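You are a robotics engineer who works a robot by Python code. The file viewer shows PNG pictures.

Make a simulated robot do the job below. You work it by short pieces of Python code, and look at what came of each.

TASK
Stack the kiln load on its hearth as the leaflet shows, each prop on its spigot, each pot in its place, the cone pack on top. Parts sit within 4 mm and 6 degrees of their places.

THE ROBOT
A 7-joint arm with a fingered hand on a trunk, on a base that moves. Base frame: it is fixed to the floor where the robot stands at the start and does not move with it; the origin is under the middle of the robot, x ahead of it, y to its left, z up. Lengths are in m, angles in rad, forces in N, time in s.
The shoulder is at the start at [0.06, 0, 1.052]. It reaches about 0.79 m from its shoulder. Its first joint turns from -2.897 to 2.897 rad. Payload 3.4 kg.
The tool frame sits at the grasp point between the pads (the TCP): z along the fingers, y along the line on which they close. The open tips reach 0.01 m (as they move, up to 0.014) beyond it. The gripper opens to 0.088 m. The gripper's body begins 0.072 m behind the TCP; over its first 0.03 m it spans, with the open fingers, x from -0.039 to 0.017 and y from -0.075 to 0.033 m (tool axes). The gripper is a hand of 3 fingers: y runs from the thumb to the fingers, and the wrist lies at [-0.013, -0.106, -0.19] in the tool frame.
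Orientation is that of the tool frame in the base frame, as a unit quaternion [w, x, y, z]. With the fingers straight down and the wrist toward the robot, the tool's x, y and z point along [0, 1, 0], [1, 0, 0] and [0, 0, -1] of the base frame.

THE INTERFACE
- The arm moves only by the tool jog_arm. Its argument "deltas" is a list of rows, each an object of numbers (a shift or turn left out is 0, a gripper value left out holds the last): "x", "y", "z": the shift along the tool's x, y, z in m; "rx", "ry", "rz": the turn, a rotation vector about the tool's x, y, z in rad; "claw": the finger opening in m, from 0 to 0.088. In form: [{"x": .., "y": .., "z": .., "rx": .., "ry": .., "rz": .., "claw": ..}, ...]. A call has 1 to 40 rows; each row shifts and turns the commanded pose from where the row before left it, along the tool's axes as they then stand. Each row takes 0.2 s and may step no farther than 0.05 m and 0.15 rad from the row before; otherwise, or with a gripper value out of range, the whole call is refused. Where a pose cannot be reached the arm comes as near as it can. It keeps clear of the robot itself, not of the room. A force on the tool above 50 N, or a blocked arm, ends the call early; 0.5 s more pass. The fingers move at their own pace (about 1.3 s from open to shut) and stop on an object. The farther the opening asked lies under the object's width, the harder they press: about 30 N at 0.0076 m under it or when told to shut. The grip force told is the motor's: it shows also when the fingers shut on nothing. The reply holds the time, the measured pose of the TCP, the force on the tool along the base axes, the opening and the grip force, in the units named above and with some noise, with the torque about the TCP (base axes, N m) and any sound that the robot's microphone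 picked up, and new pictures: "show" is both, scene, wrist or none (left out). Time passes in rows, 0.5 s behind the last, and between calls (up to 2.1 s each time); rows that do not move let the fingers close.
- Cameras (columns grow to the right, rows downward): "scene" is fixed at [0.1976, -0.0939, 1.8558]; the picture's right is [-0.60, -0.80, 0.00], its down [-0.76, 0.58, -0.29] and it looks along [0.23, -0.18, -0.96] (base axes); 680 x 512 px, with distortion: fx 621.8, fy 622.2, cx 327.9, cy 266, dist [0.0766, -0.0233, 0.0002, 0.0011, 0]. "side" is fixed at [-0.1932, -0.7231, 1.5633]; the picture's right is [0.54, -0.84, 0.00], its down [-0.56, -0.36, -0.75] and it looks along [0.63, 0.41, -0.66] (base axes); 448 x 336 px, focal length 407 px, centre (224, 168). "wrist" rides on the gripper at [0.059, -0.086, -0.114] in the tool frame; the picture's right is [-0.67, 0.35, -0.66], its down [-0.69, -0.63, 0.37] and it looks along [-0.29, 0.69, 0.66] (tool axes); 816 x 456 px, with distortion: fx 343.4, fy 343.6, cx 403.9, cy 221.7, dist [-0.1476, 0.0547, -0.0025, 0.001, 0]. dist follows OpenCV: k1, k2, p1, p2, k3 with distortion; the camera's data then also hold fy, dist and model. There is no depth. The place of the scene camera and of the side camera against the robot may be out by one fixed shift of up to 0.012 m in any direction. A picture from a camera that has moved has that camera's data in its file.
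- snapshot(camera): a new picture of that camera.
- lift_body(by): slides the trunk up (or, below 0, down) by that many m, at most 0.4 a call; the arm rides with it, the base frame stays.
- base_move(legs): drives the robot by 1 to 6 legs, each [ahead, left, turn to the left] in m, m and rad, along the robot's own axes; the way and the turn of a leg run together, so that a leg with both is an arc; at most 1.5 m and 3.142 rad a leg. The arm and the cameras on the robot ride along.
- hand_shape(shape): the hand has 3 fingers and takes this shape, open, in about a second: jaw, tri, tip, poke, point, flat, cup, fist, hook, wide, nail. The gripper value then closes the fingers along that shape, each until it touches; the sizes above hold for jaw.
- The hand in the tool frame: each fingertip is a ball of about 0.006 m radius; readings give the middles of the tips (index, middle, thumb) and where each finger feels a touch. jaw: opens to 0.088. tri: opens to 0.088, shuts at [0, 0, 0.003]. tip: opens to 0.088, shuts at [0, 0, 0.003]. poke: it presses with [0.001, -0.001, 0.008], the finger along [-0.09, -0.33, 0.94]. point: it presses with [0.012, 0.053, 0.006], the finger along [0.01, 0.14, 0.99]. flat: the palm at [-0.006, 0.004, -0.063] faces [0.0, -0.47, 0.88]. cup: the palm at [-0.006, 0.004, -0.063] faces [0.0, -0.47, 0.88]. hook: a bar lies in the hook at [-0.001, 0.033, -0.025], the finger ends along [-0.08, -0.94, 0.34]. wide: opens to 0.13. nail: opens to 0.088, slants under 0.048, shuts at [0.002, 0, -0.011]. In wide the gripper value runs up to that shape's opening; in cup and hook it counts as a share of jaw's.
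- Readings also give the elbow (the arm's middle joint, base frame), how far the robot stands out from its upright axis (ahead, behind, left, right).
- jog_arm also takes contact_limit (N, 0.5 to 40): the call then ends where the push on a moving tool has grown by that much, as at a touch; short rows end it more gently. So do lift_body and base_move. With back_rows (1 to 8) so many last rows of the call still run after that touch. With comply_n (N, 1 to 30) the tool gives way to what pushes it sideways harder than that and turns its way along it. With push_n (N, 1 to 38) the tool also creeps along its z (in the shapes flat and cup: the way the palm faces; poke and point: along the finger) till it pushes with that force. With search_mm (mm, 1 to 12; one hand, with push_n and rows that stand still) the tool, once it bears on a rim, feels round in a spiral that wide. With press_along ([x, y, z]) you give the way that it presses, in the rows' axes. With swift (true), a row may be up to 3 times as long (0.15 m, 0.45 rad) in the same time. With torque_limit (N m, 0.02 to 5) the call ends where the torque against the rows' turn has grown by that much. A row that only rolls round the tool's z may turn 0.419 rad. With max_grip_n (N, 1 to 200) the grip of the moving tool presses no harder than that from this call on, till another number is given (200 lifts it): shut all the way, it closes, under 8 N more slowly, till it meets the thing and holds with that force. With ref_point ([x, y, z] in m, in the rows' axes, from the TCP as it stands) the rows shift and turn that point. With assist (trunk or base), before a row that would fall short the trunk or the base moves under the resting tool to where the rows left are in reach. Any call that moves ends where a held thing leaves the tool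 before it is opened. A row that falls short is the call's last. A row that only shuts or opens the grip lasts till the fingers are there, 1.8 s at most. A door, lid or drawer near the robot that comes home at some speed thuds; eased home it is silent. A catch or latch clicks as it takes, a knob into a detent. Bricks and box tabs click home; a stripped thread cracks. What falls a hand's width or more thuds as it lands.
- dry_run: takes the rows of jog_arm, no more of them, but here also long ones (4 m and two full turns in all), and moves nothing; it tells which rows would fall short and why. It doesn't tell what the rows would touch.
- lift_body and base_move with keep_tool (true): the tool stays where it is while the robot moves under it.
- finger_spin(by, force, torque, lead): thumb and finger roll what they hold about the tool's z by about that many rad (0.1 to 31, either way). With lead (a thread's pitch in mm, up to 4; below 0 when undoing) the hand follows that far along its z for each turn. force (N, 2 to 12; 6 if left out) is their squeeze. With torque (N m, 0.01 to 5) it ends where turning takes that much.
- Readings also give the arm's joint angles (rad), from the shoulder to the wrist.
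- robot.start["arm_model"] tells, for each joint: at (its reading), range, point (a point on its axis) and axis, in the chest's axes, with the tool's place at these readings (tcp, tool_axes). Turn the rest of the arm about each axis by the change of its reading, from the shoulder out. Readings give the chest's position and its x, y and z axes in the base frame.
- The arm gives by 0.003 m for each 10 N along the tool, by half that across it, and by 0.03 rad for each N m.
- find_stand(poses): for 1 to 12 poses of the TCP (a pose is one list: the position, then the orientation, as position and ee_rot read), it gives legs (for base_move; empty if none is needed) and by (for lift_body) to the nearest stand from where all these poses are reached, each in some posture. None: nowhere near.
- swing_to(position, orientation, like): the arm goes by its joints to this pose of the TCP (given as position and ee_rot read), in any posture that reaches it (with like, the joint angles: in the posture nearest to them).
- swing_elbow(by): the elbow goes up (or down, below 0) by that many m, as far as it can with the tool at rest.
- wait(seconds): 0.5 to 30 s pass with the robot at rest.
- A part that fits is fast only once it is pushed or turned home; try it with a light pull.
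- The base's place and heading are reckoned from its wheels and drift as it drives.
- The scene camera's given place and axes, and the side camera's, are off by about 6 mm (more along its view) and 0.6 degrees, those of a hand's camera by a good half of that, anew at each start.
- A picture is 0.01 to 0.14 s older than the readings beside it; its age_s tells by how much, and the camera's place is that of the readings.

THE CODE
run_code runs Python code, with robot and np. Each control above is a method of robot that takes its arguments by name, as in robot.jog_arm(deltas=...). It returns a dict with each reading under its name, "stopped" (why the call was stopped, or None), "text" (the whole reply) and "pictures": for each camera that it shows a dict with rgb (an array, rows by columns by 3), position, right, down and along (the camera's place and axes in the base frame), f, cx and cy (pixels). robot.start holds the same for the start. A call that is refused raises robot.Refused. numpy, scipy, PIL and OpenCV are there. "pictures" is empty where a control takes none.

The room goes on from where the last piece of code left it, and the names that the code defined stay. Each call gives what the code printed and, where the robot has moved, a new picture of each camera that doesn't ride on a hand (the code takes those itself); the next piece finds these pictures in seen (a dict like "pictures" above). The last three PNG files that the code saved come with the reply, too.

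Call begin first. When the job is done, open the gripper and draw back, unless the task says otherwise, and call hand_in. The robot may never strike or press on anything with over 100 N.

Request:
begin()

```text
The code runs in /workdir/runs/start0.
t: 0.0
position: [0.4604, 0.066, 1.0687]
ee_rot: [0.0, 0.707, 0.707, 0.0]
wrist_force: [0.1, -0.2, -0.1]
wrist_torque: [-0.06, -0.01, -0.01]
gripper_width: 0.0873
grasp_force: 0.0
shape: jaw
fingertips: [[0.0048, 0.0484, 0.0023], [-0.0088, 0.0497, 0.0022], [0.0002, -0.0505, 0.0018]]
joint angles: [-0.113, -0.161, 0.058, 2.021, -0.157, 0.649, 0.267]
elbow: [0.0524, 0.0018, 1.312]
trunk travel left (down, up): [-0.525, 0.065]
robot x, y, heading: [0.0008, -0.0, -0.001]
stands out: [0.524, 0.245, 0.237, 0.236]
chest position: [-0.0009, 0.001, 1.0512]
chest axes: [[1.0, 0.0, 0.0005], [0.0, 1.0, -0.0006], [-0.0005, 0.0006, 1.0]]
at 0 s; pictures: scene, side
```

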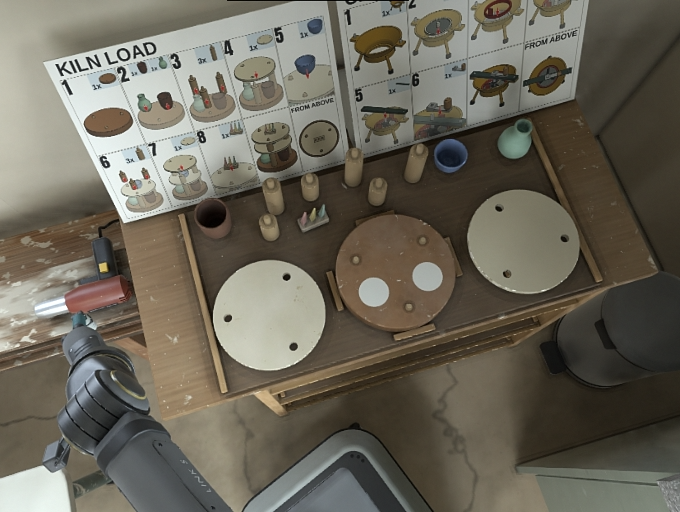

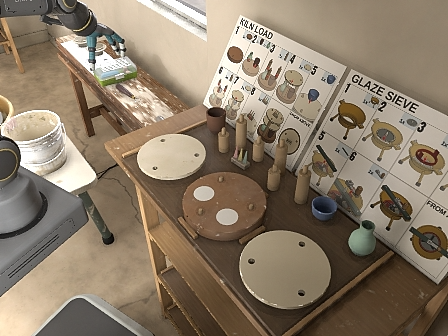

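```python
from PIL import Image
import cv2, json
print(robot.start.keys())
print(robot.start['arm_model'])
for k,v in robot.start['pictures'].items():
    print(k,{a:(b if a!='rgb' else b.shape) for a,b in v.items()})
def crop(img,x0,y0,x1,y1,s,name):
    im=Image.fromarray(img[y0:y1,x0:x1]).resize(((x1-x0)*s,(y1-y0)*s),Image.BICUBIC); im.save(name)
sc=robot.start['pictures']['scene']['rgb']
crop(sc,40,0,360,230,4,'a.png')
crop(sc,170,100,620,400,3,'b.png')
crop(robot.start['pictures']['side']['rgb'],120,0,448,336,4,'c.png')
```

```text
dict_keys(['stopped', 'text', 't', 'position', 'ee_rot', 'wrist_force', 'wrist_torque', 'gripper_width', 'grasp_force', 'shape', 'fingertips', 'joint angles', 'elbow', 'trunk travel left (down, up)', 'robot x, y, heading', 'stands out', 'chest position', 'chest axes', 'pictures', 'arm_model'])
{'at': [-0.11275, -0.16057, 0.05829, 2.02039, -0.15708, 0.64909, 0.26738], 'range': [[-2.86234, 2.86234], [-1.46608, 2.05949], [-2.56563, 2.56563], [0.03491, 2.56563], [-2.86234, 2.86234], [-2.00713, 2.00713], [-3.00197, 3.00197]], 'point': [[0.0605, -0.0005, -0.1532], [0.0606, -0.0006, 0.0003], [0.0482, -0.0021, 0.0774], [0.0527, 0.0003, 0.2628], [0.1562, 0.0181, 0.2672], [0.3558, 0.0519, 0.2069], [0.3979, 0.052, 0.1509]], 'axis': [[-0.0005, 0.0006, -1.0], [-0.1125, 0.9937, 0.0007], [-0.1583, -0.0186, 0.9872], [-0.1694, 0.9855, -0.0086], [0.9448, 0.1599, -0.2858], [-0.2112, 0.9645, -0.1584], [0.6014, 0.0005, -0.7989]], 'slides': [False, False, False, False, False, False, False], 'tcp': [0.4616, 0.0647, 0.017], 'tool_axes': [[-0.0001, 1.0, 0.0005], [1.0, 0.0001, -0.0005], [-0.0005, 0.0005, -1.0]]}
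scene {'position': array([ 0.1976, -0.0939,  1.8558]), 'right': array([-0.6027, -0.7979,  0.    ]), 'down': array([-0.7632,  0.5765, -0.292 ]), 'along': array([ 0.233 , -0.176 , -0.9564]), 'f': 621.8, 'cx': 327.9, 'cy': 266.0, 'fy': 622.2, 'dist': array([ 0.0766, -0.0233,  0.0002,  0.0011,  0.    ]), 'model': 'radial', 'age_s': 0.077, 'rgb': (512, 680, 3)}
wrist {'position': array([0.3756, 0.1256, 1.1838]), 'right': array([ 0.3472, -0.6694,  0.6568]), 'down': array([-0.6295, -0.6855, -0.3658]), 'along': array([ 0.6952, -0.2865, -0.6593]), 'f': 343.4, 'cx': 403.9, 'cy': 221.7, 'fy': 343.6, 'dist': array([-0.1476,  0.0547, -0.0025,  0.001 ,  0.    ]), 'model': 'radial', 'age_s': 0.095, 'rgb': (456, 816, 3)}
side {'position': array([-0.1932, -0.7231,  1.5633]), 'right': array([ 0.5446, -0.8387,  0.    ]), 'down': array([-0.5565, -0.3613, -0.7482]), 'along': array([ 0.6276,  0.4074, -0.6635]), 'f': 407.3, 'cx': 224.0, 'cy': 168.0, 'age_s': 0.077, 'rgb': (336, 448, 3)}
at 0 s; pictures: a.png, b.png, c.png
```

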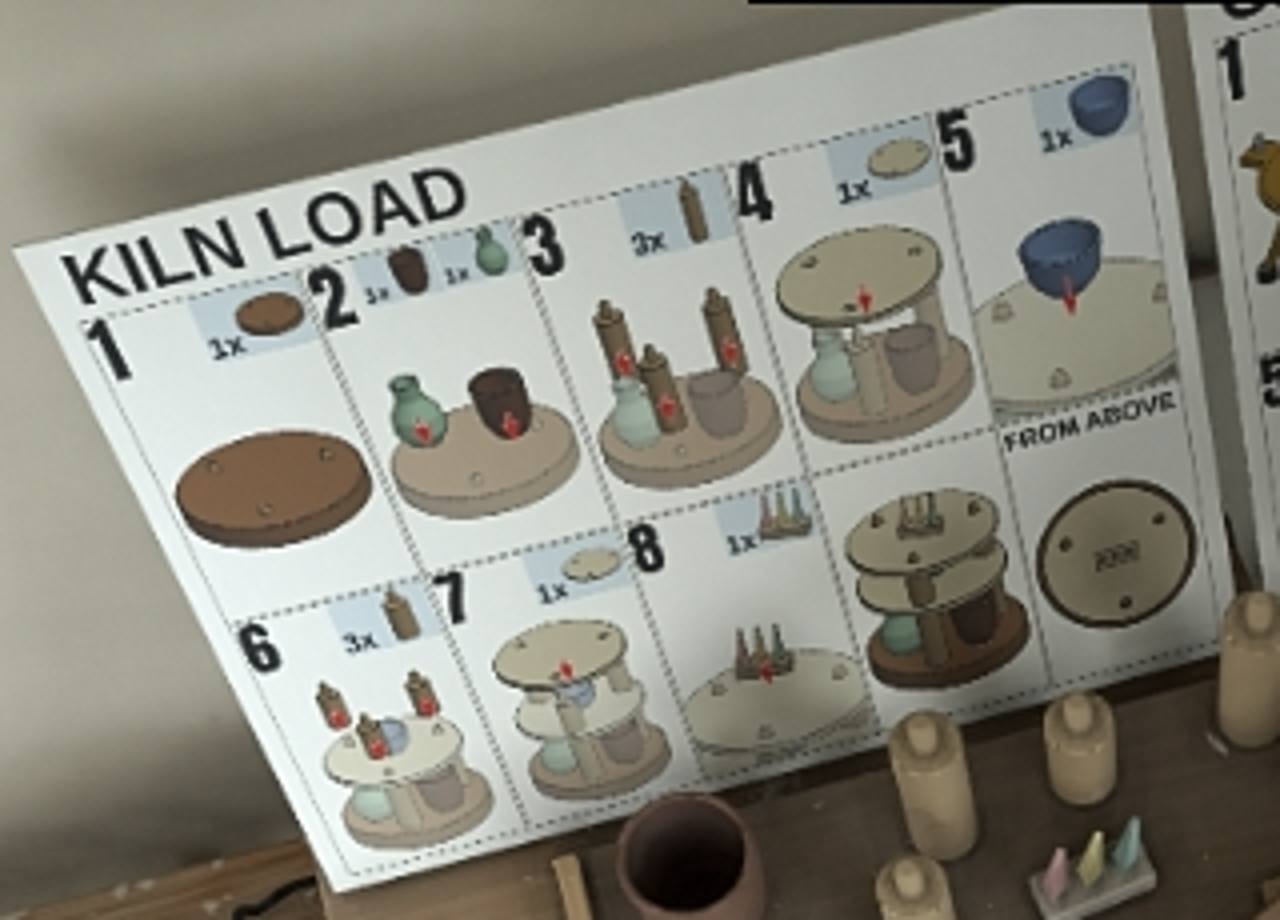

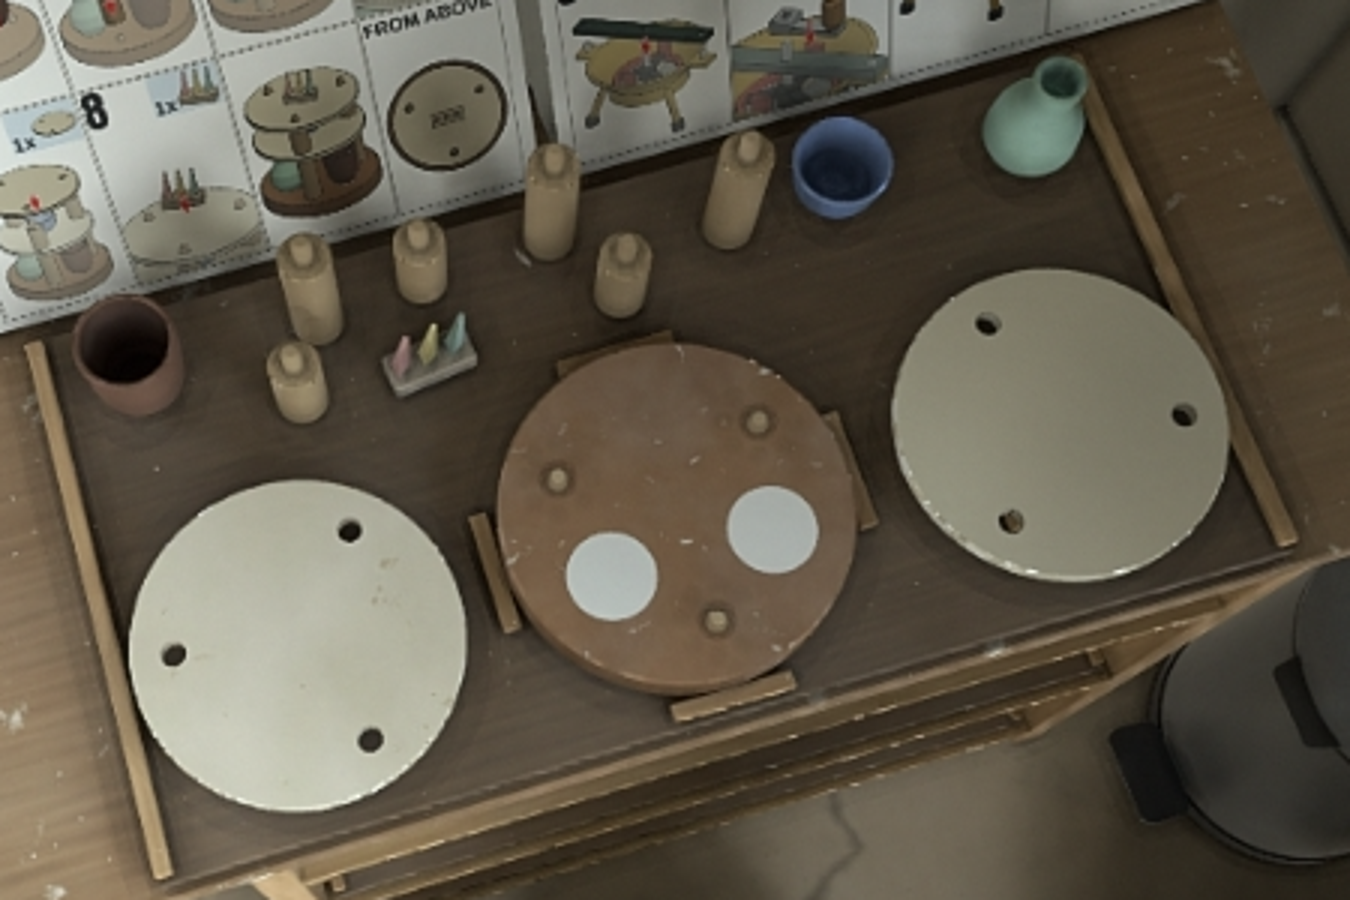

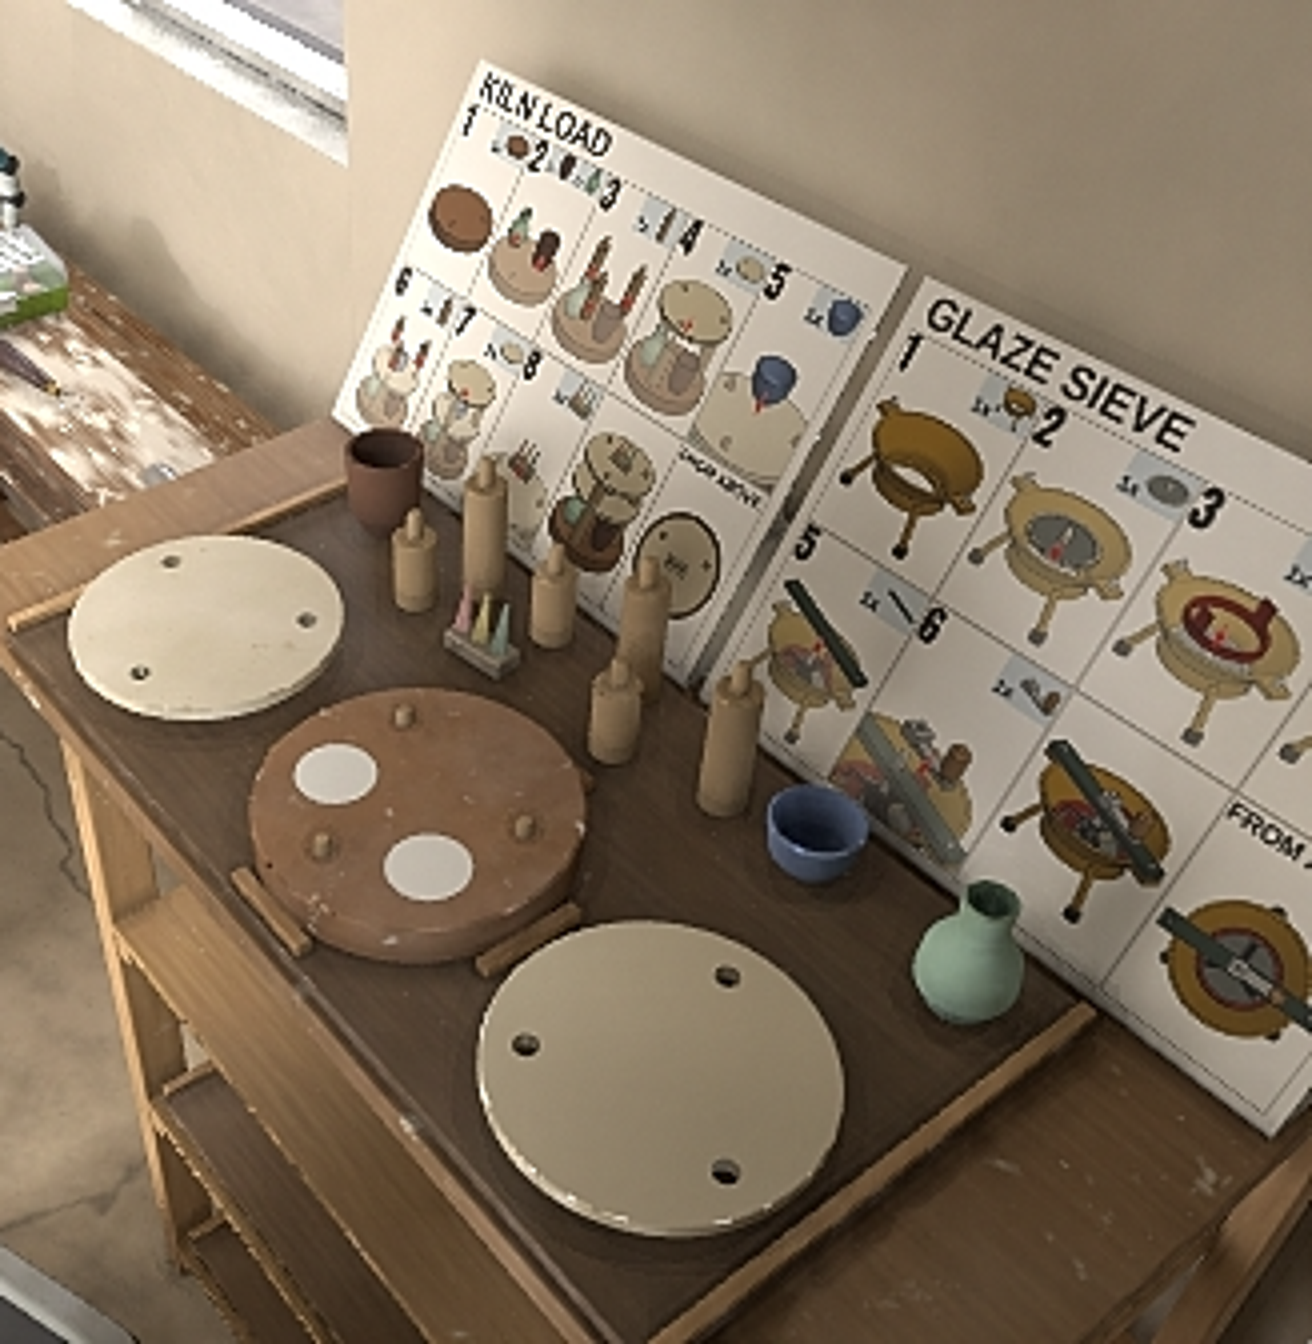

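```python
from scipy.spatial.transform import Rotation as Rot
from scipy.optimize import least_squares
np.set_printoptions(precision=4,suppress=True,linewidth=150)
def KD(c):
    K=np.array([[c['f'],0,c['cx']],[0,c.get('fy',c['f']),c['cy']],[0,0,1.]])
    return K,np.array(c.get('dist',np.zeros(5)),float)
def CR(c):
    M=np.array([c['right'],c['down'],c['along']],float)
    U,_,Vt=np.linalg.svd(M); return U@Vt
def ray(c,u,v):
    K,D=KD(c)
    p=cv2.undistortPointsIter(np.array([[[u,v]]],float),K,D,None,None,(cv2.TERM_CRITERIA_COUNT|cv2.TERM_CRITERIA_EPS,100,1e-10))[0,0]
    d=CR(c).T@np.array([p[0],p[1],1]); return np.array(c['position'],float),d/np.linalg.norm(d)
def proj(c,P):
    K,D=KD(c); P=np.atleast_2d(P).astype(float)
    Q=(P-c['position'])@CR(c).T
    return cv2.projectPoints(Q,np.zeros(3),np.zeros(3),K,D)[0][:,0]
def onz(c,u,v,z):
    o,d=ray(c,u,v); return o+d*(z-o[2])/d[2]
def tri(obs):
    A=np.zeros((3,3));b=np.zeros(3)
    rs=[ray(c,u,v) for c,u,v in obs]
    for o,d in rs:
        M=np.eye(3)-np.outer(d,d);A+=M;b+=M@o
    P=np.linalg.solve(A,b)
    return P,[round(float(np.linalg.norm(np.cross(P-o,d))),4) for o,d in rs]
S0=robot.start['pictures']['scene'];D0=robot.start['pictures']['side']
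def sb(x,y): return (S0,170+(x+.5)/3-.5,100+(y+.5)/3-.5)
def sd(x,y): return (D0,120+(x+.5)/4-.5,(y+.5)/4-.5)
pts={'padL':((612,576),(336,773)),'padR':((773,529),(428,867)),
'spL':((557,478),(403,712)),'spR':((759,420),(524,824)),'spF':((716,620),(321,843)),
'LH1':((350,530),(306,620)),'LH2':((173,654),(171,561)),'LH3':((371,739),(140,672)),
'RH1':((988,323),(727,976)),'RH2':((1184,414),(725,1171)),'RH3':((1011,521),(525,1044)),
'T1':((303,248),(486,462)),'T2':((553,155),(650,562)),'T3':((750,143),(745,665)),
's1':((292,354),(415,514)),'s2':((418,233),(557,549)),'s3':((627,245),(619,661)),
'cup':((122,345),(384,447)),'bowl':((843,160),(817,815)),'vase':((1060,78),(993,897)),
'conePink':((405,338),(467,587)),'coneBlue':((461,314),(505,609))}
for k,(a,b) in pts.items():
    print(k,*tri([sb(*a),sd(*b)]))
Image.fromarray(robot.start['pictures']['wrist']['rgb']).save('a.png')
```

```text
padL [ 0.3571 -0.3078  0.8741] [0.0001, 0.0001]
padR [ 0.3247 -0.3941  0.8739] [0.0002, 0.0002]
spL [ 0.4173 -0.3163  0.8813] [0.0002, 0.0002]
spR [ 0.3767 -0.4259  0.881 ] [0.0002, 0.0002]
spF [ 0.3034 -0.3358  0.8787] [0.0003, 0.0003]
LH1 [ 0.4634 -0.2092  0.8743] [0.0003, 0.0003]
LH2 [ 0.4647 -0.0931  0.874 ] [0.0004, 0.0004]
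LH3 [ 0.3637 -0.1507  0.8741] [0.0003, 0.0003]
RH1 [ 0.3455 -0.5675  0.8742] [0.0003, 0.0003]
RH2 [ 0.24   -0.616   0.8742] [0.0002, 0.0002]
RH3 [ 0.2507 -0.5     0.8741] [0.0, 0.0]
T1 [ 0.583  -0.2718  0.9539] [0.0012, 0.0012]
T2 [ 0.5472 -0.4106  0.9521] [0.0014, 0.0014]
T3 [ 0.4894 -0.4993  0.9526] [0.0021, 0.0021]
s1 [ 0.5507 -0.2375  0.9181] [0.0006, 0.0006]
s2 [ 0.5685 -0.3352  0.917 ] [0.0019, 0.0019]
s3 [ 0.4928 -0.4216  0.917 ] [0.0009, 0.0009]
cup [ 0.6139 -0.1688  0.9109] [0.0016, 0.0016]
bowl [ 0.4697 -0.5639  0.8848] [0.0009, 0.0009]
vase [ 0.4242 -0.6711  0.9257] [0.0013, 0.0013]
conePink [ 0.5276 -0.2949  0.8969] [0.001, 0.001]
coneBlue [ 0.5202 -0.328   0.898 ] [0.0008, 0.0008]
at 0 s; pictures: a.png
```

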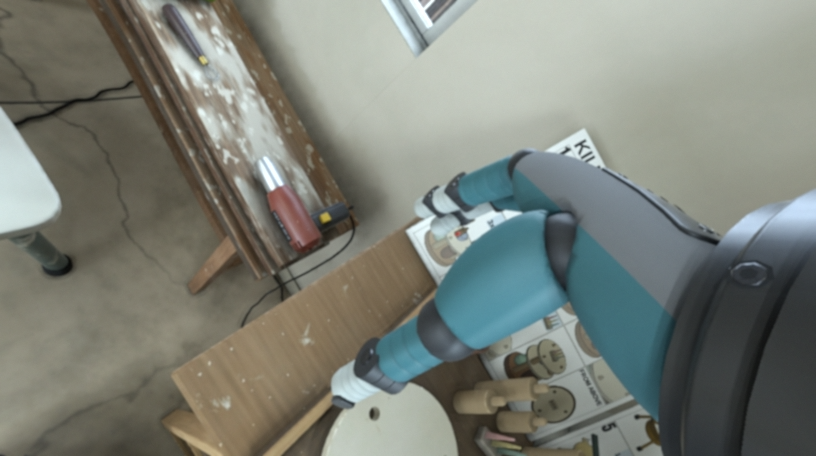

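```python
pts={'railL_front':((163,878),(10,625)),'railR_back':((1083,60),(1090,1010)),'chockF_L':((675,710),(240,875)),'chockF_R':((792,680),(302,945)),
'chockR_f':((868,520),(482,962)),'chockR_b':((830,414),(575,910)),'spot':((994,650),(407,1127)),}
for k,(a,b) in pts.items():
    print(k,*tri([sb(*a),sd(*b)]))
def circ(P):
    P=np.array(P)[:,:2];A=np.c_[2*P,np.ones(len(P))];s=np.linalg.lstsq(A,(P**2).sum(1),rcond=None)[0]
    r=np.sqrt(s[2]+s[0]**2+s[1]**2);return s[:2],r,np.std(np.linalg.norm(P-s[:2],axis=1))
print('L',circ([onz(*sb(*p),0.874) for p in [(129,650),(300,479),(467,640),(300,808),(180,530),(420,525)]]))
print('R',circ([onz(*sb(*p),0.874) for p in [(893,420),(1050,268),(1228,430),(1070,578),(940,310)]]))
print('H',circ([onz(*sb(*p),0.874) for p in [(498,510),(670,343),(858,510),(800,395),(555,390)]]))
print('pL',circ([onz(*sb(*p),0.874) for p in [(566,576),(612,531),(658,576),(612,621)]]))
print('pR',circ([onz(*sb(*p),0.874) for p in [(726,529),(773,485),(819,529),(773,573)]]))
for n,p in {'edge1':(170,897),'edge2':(1345,545),'edge3':(700,740)}.items(): print(n,onz(*sb(*p),0.84))
for p in [(44,62),(122,222),(348,172),(325,0),(578,100)]: print(p,onz(S0,*p,0.84))
def sc_(x,y): return (S0,40+(x+.5)/4-.5,(y+.5)/4-.5)
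print(tri([sc_(12,247),sd(482,61)]), tri([sc_(334,890),sd(332,413)]))
for c in ['scene','side','wrist']:
    r=robot.snapshot(camera=c); print(r['text'], r.keys())
```

```text
railL_front [ 0.3753 -0.0208  0.846 ] [0.0004, 0.0004]
railR_back [ 0.4422 -0.7335  0.8561] [0.0019, 0.0019]
chockF_L [ 0.2807 -0.2935  0.8473] [0.001, 0.001]
chockF_R [ 0.2559 -0.355   0.8499] [0.0, 0.0]
chockR_f [ 0.2995 -0.4461  0.8518] [0.0006, 0.0006]
chockR_b [ 0.3606 -0.4705  0.8505] [0.0004, 0.0004]
spot [ 0.2024 -0.4605  0.8292] [0.0006, 0.0006]
L (array([ 0.4311, -0.1517]), np.float64(0.09041803408217144), np.float64(0.0002716897965969175))
R (array([ 0.2784, -0.5603]), np.float64(0.09057477765727638), np.float64(0.0006158656760007343))
H (array([ 0.3638, -0.359 ]), np.float64(0.0982630923388736), np.float64(0.0006794257949990172))
pL (array([ 0.3571, -0.3078]), np.float64(0.02508524433635), np.float64(0.00013224918510448702))
pR (array([ 0.3252, -0.3942]), np.float64(0.025159025496684414), np.float64(0.0001334287949560044))
edge1 [ 0.3663 -0.0181  0.84  ]
edge2 [ 0.1322 -0.6508  0.84  ]
edge3 [ 0.2611 -0.2961  0.84  ]
(44, 62) [ 1.0789 -0.0985  0.84  ]
(122, 222) [ 0.7237 -0.0441  0.84  ]
(348, 172) [ 0.5635 -0.4153  0.84  ]
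(325, 0) [ 0.878  -0.6005  0.84  ]
(578, 100) [ 0.4227 -0.836   0.84  ]
(array([ 0.8609, -0.0965,  1.0937]), [0.0002, 0.0002]) (array([ 0.7225, -0.0454,  0.8395]), [0.0001, 0.0001])
taken dict_keys(['stopped', 'text', 'taken', 'pictures'])
taken dict_keys(['stopped', 'text', 'taken', 'pictures'])
taken dict_keys(['stopped', 'text', 'taken', 'pictures'])
at 0 s; pictures: none, as the robot has not moved
```

```python
import time
TH=np.radians(-20.6); C0=np.array([0.3645,-0.359,0])
RT=Rot.from_rotvec([0,0,TH]).as_matrix()
def T2B(a,b,z): return C0+RT@np.array([a,b,z])
def B2T(p): return RT.T@(np.array(p)-C0)
def q2R(q): return Rot.from_quat([q[1],q[2],q[3],q[0]]).as_matrix()
def R2q(R):
    q=Rot.from_matrix(R).as_quat(); return [float(q[3]),float(q[0]),float(q[1]),float(q[2])]
def Rz(d): return Rot.from_rotvec([0,0,np.radians(d)]).as_matrix()
def Ry(d): return Rot.from_rotvec([0,np.radians(d),0]).as_matrix()
def Rx(d): return Rot.from_rotvec([np.radians(d),0,0]).as_matrix()
RD=np.array([[0,1,0],[1,0,0],[0,0,-1.]])
def ori(yaw=0,pitch=0,roll=0):
    # yaw vs table frame; pitch>0 tips fingers forward (90 = horizontal, thumb... ) 
    return RT@Rz(yaw)@Ry(-pitch)@RD@Rz(roll)
ST={'r':robot.start}
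def upd(r):
    if 'position' in r: ST['r']=r
    return r
def cur(): return np.array(ST['r']['position']),q2R(ST['r']['ee_rot'])
def rows_to(p0,R0,p1,R1,step=0.03,rstep=0.1,claw=None,nmin=1):
    rv=Rot.from_matrix(R0.T@R1).as_rotvec()
    n=int(max(nmin,np.ceil(np.linalg.norm(p1-p0)/step),np.ceil(np.linalg.norm(rv)/rstep)))
    rows=[];R=R0.copy();dR=Rot.from_rotvec(rv/n).as_matrix()
    for i in range(n):
        d=R.T@(p1-p0)/n
        row=dict(x=float(d[0]),y=float(d[1]),z=float(d[2]),rx=float(rv[0]/n),ry=float(rv[1]/n),rz=float(rv[2]/n))
        if claw is not None: row['claw']=claw
        rows.append(row);R=R@dR
    return rows
def rep(r):
    p=np.array(r['position'])
    print('t',r['t'],'T',B2T(p),'F',r['wrist_force'],'M',r['wrist_torque'],'w',r['gripper_width'],'g',r['grasp_force'],'stop',r['stopped'])
def go(p,R=None,step=0.03,rstep=0.1,claw=None,quiet=False,**kw):
    p0,R0=cur()
    if R is None:R=R0
    rows=rows_to(p0,R0,np.array(p,float),R,step,rstep,claw)
    for i in range(0,len(rows),40):
        r=upd(robot.jog_arm(deltas=rows[i:i+40],**kw))
        if r['stopped']: break
    if not quiet: rep(r)
    return r
def dry(p,R):
    p0,R0=cur()
    return robot.dry_run(deltas=rows_to(p0,R0,np.array(p,float),R,0.05,0.15)[:40])['text']
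def snap(c='wrist'):
    return robot.snapshot(camera=c)['pictures'][c]
def save(c,name='a.png',s=2,box=None):
    img=c['rgb'] if isinstance(c,dict) else c
    if box is None: box=(0,0,img.shape[1],img.shape[0])
    crop(img,*box,s,name)
print(ori(0,0),ori(0,90))
for k in ['T1']: pass
print(B2T(cur()[0]))
print(dry(T2B(0.10,0.10,1.07),ori(0,0)))
print(dry(T2B(0.10,0.10,1.07),ori(-20,0)))
```

```text
[[ 0.3518  0.9361  0.    ]
 [ 0.9361 -0.3518  0.    ]
 [ 0.      0.     -1.    ]] [[ 0.3518  0.      0.9361]
 [ 0.9361 -0.     -0.3518]
 [ 0.      1.     -0.    ]]
[-0.0598  0.4316  1.0687]
every row is in reach
fingertips at the last pose, as now bent (base frame): [[0.542, -0.314, 1.068], [0.538, -0.327, 1.068], [0.447, -0.284, 1.069]]
every row is in reach
fingertips at the last pose, as now bent (base frame): [[0.534, -0.329, 1.069], [0.526, -0.341, 1.068], [0.456, -0.269, 1.069]]
at 0 s; pictures: scene, side
```

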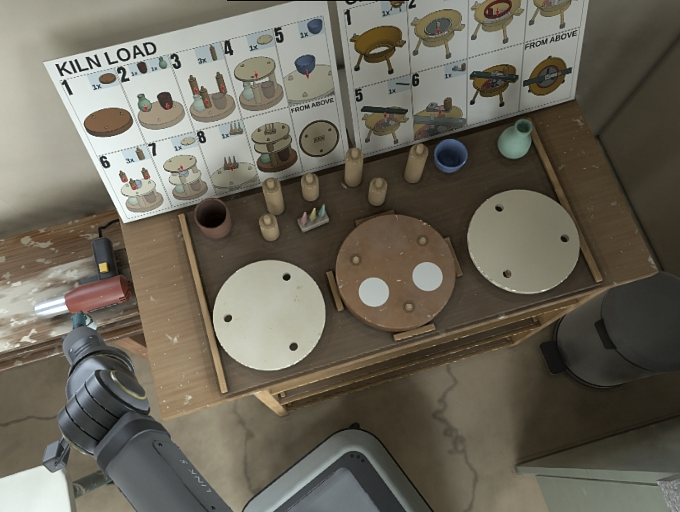

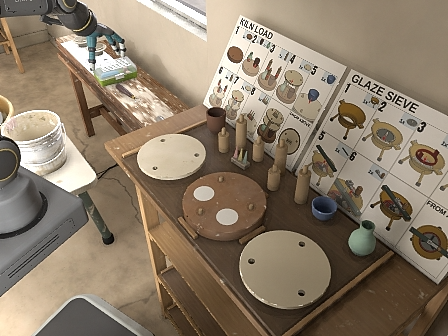

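```python
W0=robot.start['pictures']['wrist']
p0,R0=cur()
CAMP=R0.T@(W0['position']-p0); CAMR=CR(W0)@R0
print(CAMP,CAMR)
def camat(p,R):
    c=dict(W0);c['position']=p+R@CAMP;M=CAMR@R.T;c['right'],c['down'],c['along']=M;return c
leaf=[T2B(0.224,0.42,0.84),T2B(0.372,0.42,1.094),T2B(0.372,0.02,1.094),T2B(0.224,0.02,0.84)]
for yaw,pit,p in [(-30,10,(0.12,0.1,1.08)),(-45,20,(0.12,0.05,1.1)),(-20,0,(0.14,0.1,1.08))]:
    print(proj(camat(T2B(*p),ori(yaw,pit)),np.array(leaf)).round())
print(dry(T2B(0.13,0.08,1.08),ori(-25,0)))
r=go(T2B(0.13,0.08,1.08),ori(-25,0))
print(r['text'])
w=snap();save(w)
```

```text
[ 0.0596 -0.0848 -0.1151] [[-0.6694  0.3472 -0.6568]
 [-0.6855 -0.6295  0.3658]
 [-0.2865  0.6951  0.6593]]
[[ -5502.   -424.]
 [-37323. -42455.]
 [   428.     62.]
 [   288.    292.]]
[[ 2.9965e+09 -2.2372e+08]
 [ 6.9585e+05  5.0977e+05]
 [ 2.9500e+02  3.0000e+01]
 [ 1.8100e+02  3.1600e+02]]
[[ -560.    -0.]
 [-4056. -6148.]
 [  495.    80.]
 [  322.   292.]]
every row is in reach
fingertips at the last pose, as now bent (base frame): [[0.553, -0.362, 1.078], [0.544, -0.373, 1.077], [0.48, -0.295, 1.079]]
t 3.5 T [0.1324 0.0782 1.0793] F [-0.1, 0.8, 0.2] M [-0.03, 0.0, 0.01] w 0.0874 g 0.0 stop None
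t: 3.5
position: [0.5159, -0.3324, 1.0793]
ee_rot: [0.0, 0.926, 0.377, 0.002]
wrist_force: [-0.1, 0.8, 0.2]
wrist_torque: [-0.03, 0.0, 0.01]
gripper_width: 0.0874
grasp_force: 0.0
shape: jaw
fingertips: [[0.0048, 0.0484, 0.0023], [-0.0088, 0.0497, 0.0022], [0.0002, -0.0505, 0.0018]]
joint angles: [0.382, 0.466, -0.347, 1.241, 0.087, 0.817, 0.117]
elbow: [0.1908, -0.0638, 1.2687]
joints allow a turn about the tool's z of: [1.047, -1.222]
trunk travel left (down, up): [-0.525, 0.065]
robot x, y, heading: [0.0008, -0.0, -0.001]
stands out: [0.562, 0.245, 0.237, 0.389]
chest position: [-0.0005, 0.0005, 1.0512]
chest axes: [[1.0, 0.0, 0.0002], [0.0, 1.0, -0.0001], [-0.0002, 0.0001, 1.0]]
at 3 s; pictures: scene, side, a.png
```

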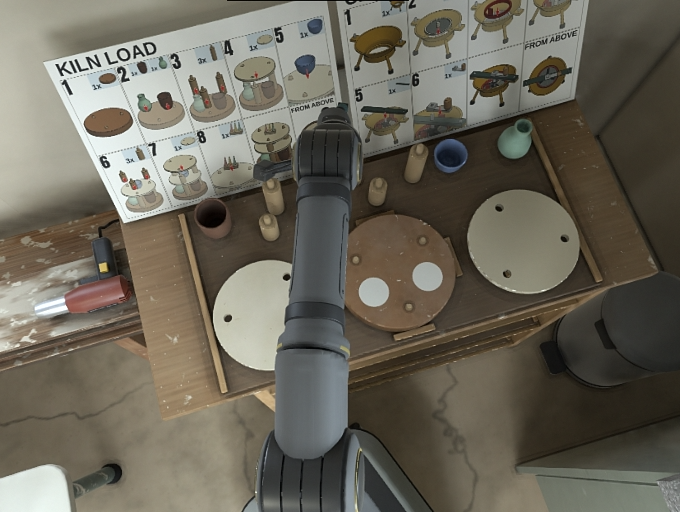

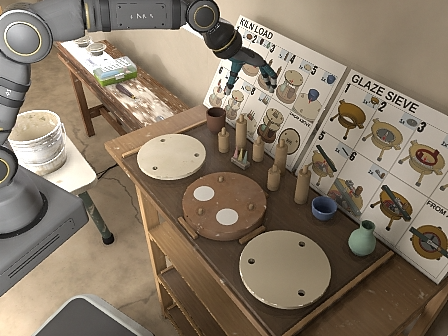

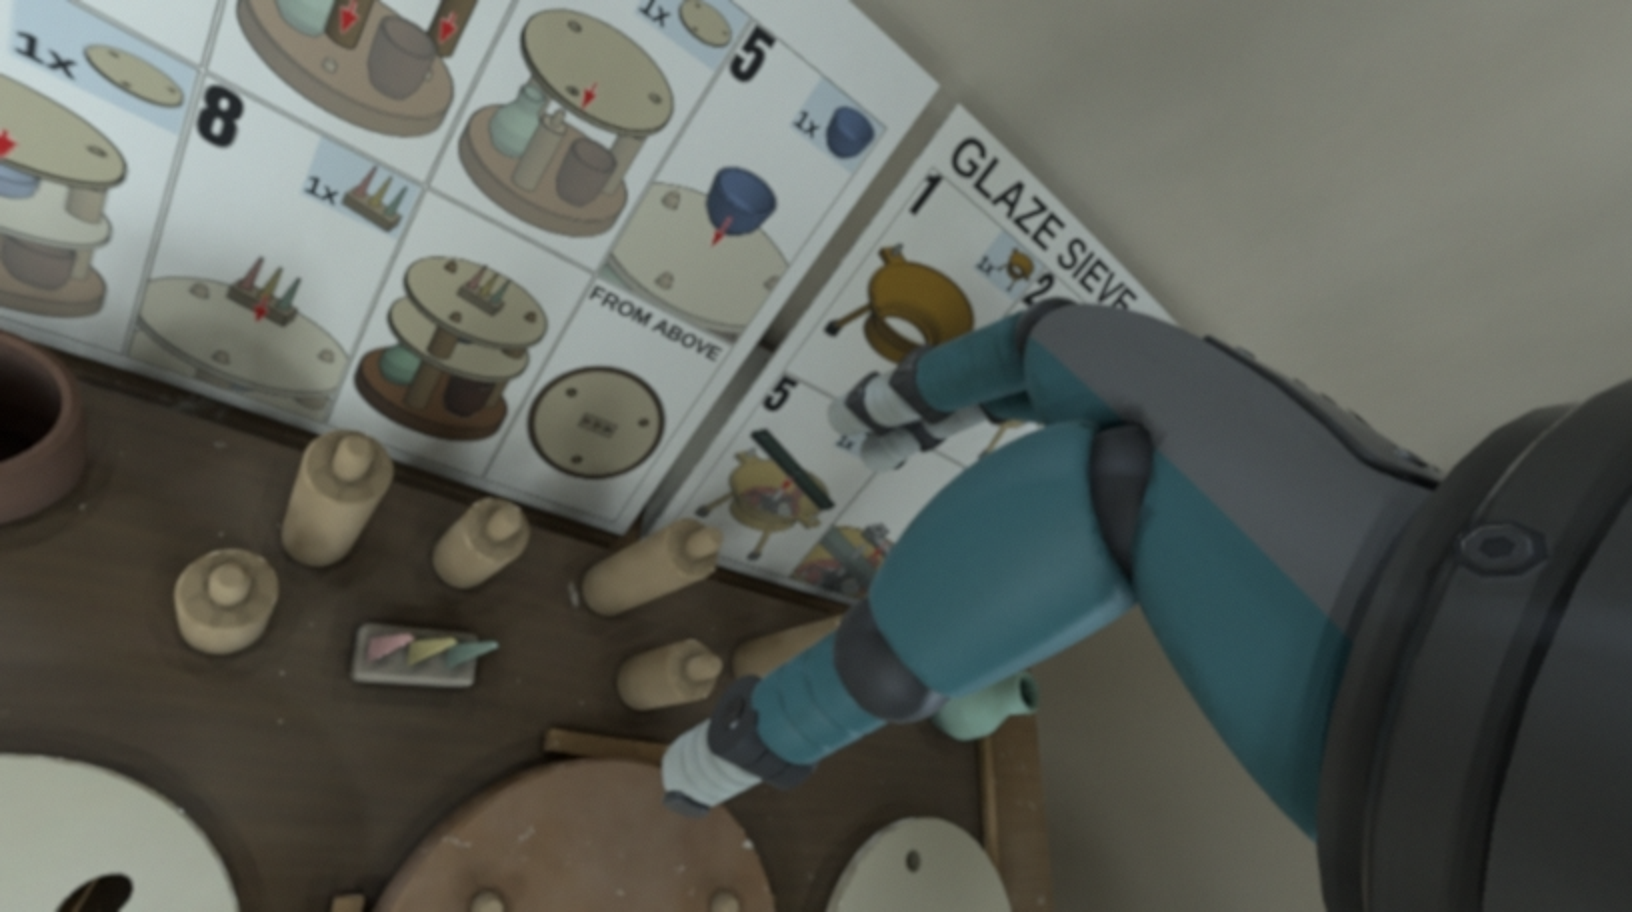

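```python
def avg(cn='wrist',n=4):
    cs=[snap(cn) for _ in range(n)]
    c=dict(cs[-1]);c['rgb']=np.mean([x['rgb'].astype(float) for x in cs],0).round().astype(np.uint8)
    for k in ['position','right','down','along']: c[k]=np.mean([x[k] for x in cs],0)
    return c
def rect(c,O,ex,ey,w,h,res):
    xs,ys=np.meshgrid(np.arange(int(w/res))*res,np.arange(int(h/res))*res)
    P=O+xs[...,None]*ex+ys[...,None]*ey
    uv=proj(c,P.reshape(-1,3)).reshape(*xs.shape,2).astype(np.float32)
    Q=(P-c['position'])@CR(c).T
    bad=(Q[...,2]<0.01)|(np.hypot(Q[...,0],Q[...,1])>1.8*Q[...,2])
    uv[bad]=-10
    return cv2.remap(c['rgb'],uv[...,0],uv[...,1],cv2.INTER_CUBIC)
LO=np.array([0.8609,-0.0965,1.0937]);Ley=np.array([0.7225,-0.0454,0.8395])-LO;print(np.linalg.norm(Ley));Ley/=np.linalg.norm(Ley);Lex=RT@[0,-1,0]
print(Lex@Ley)
r=go(T2B(0.20,0.06,1.05),ori(0,25))
w1=avg();save(w1,'a.png')
Image.fromarray(rect(w1,LO,Lex,Ley,0.42,0.30,0.0003)).save('b.png')
```

```text
0.293910547616107
0.002933688055576031
t 5.5 T [0.1978 0.0585 1.051 ] F [-0.5, -0.5, -0.6] M [-0.02, 0.05, 0.02] w 0.0874 g 0.0 stop None
at 5 s; pictures: scene, side, a.png, b.png
```

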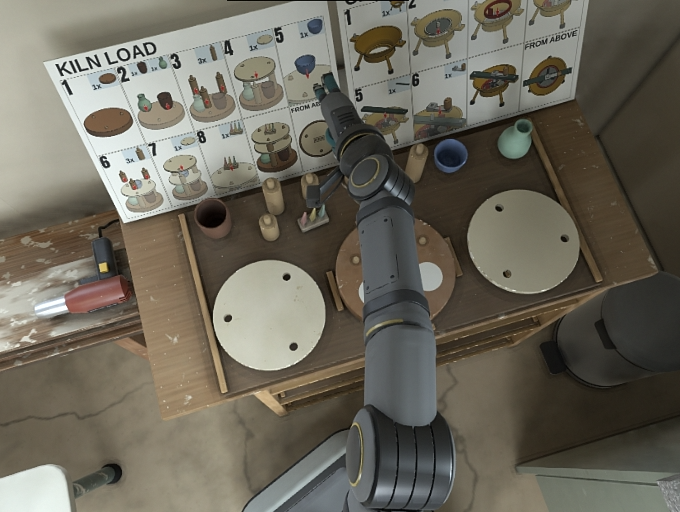

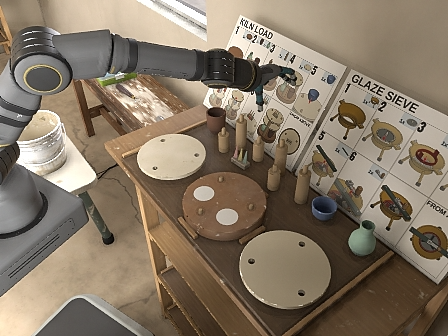

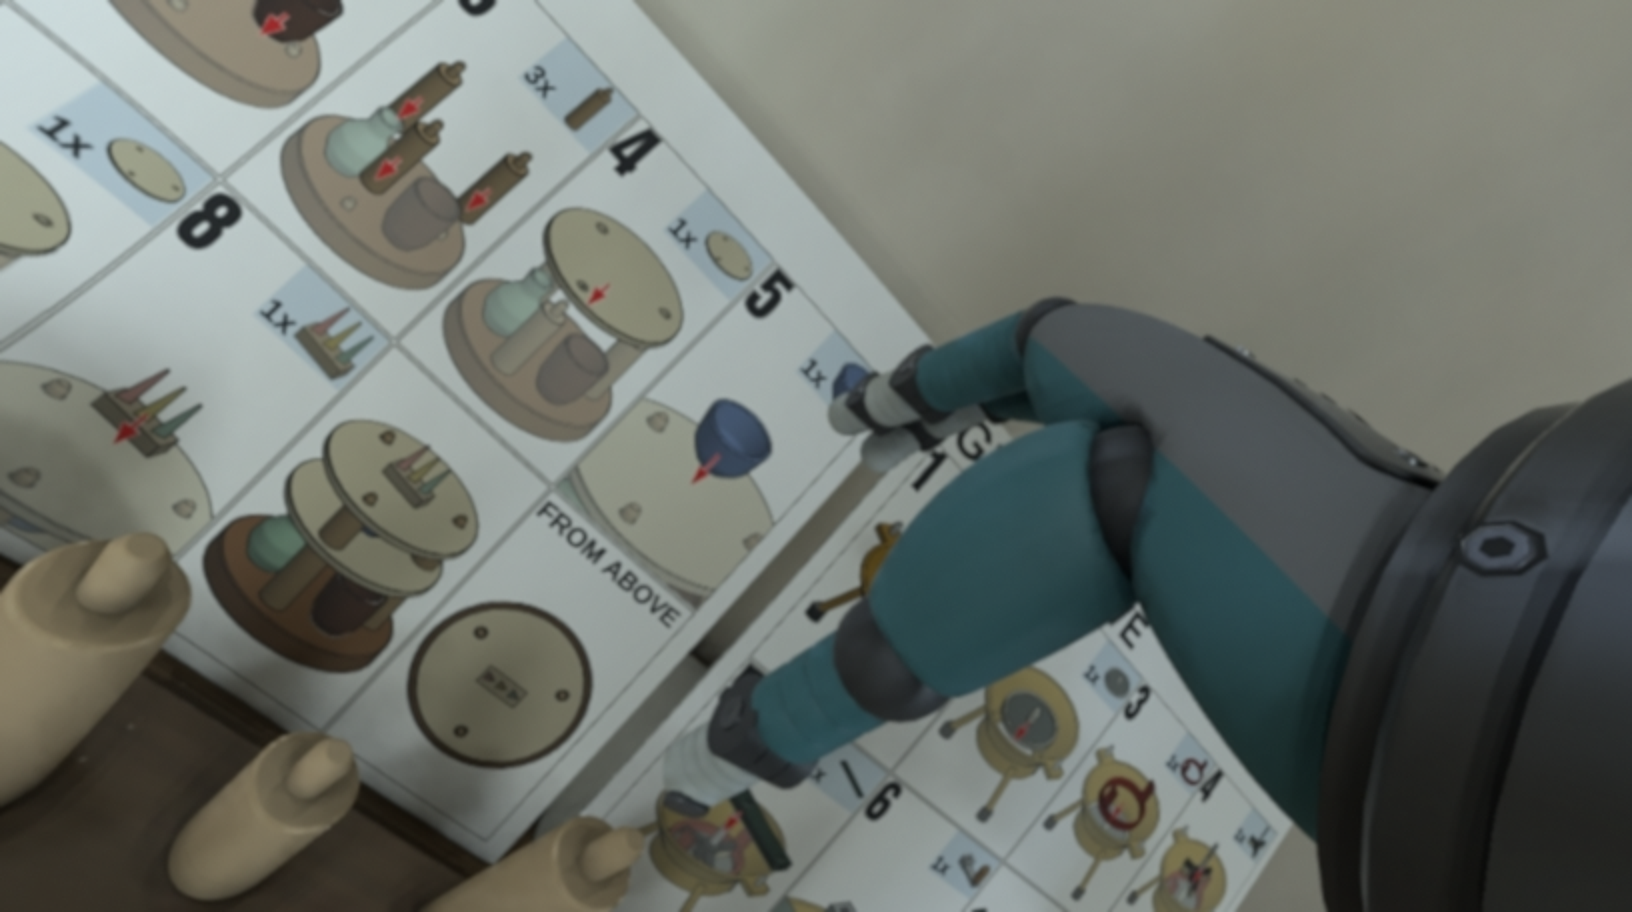

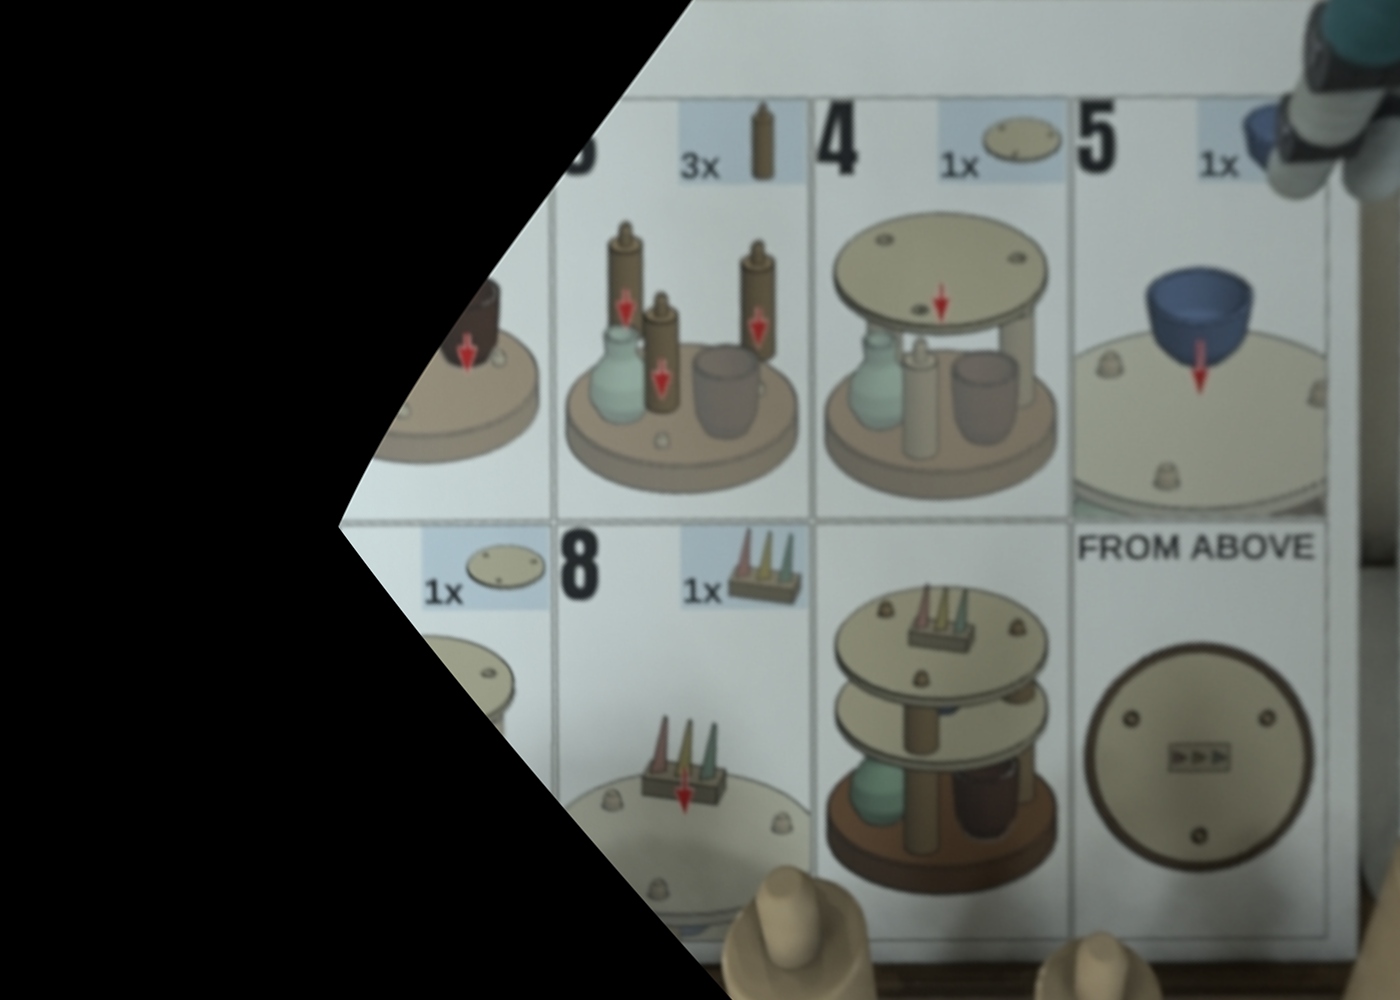

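```python
r=go(T2B(0.20,0.27,1.05),ori(0,25))
w2=avg();save(w2,'a.png')
Image.fromarray(rect(w2,LO,Lex,Ley,0.30,0.30,0.00022)).save('b.png')
```

```text
t 7.8 T [0.1987 0.273  1.0496] F [-0.1, -0.5, 0.8] M [0.04, 0.01, -0.03] w 0.0874 g 0.1 stop None
at 8 s; pictures: scene, side, a.png, b.png
```

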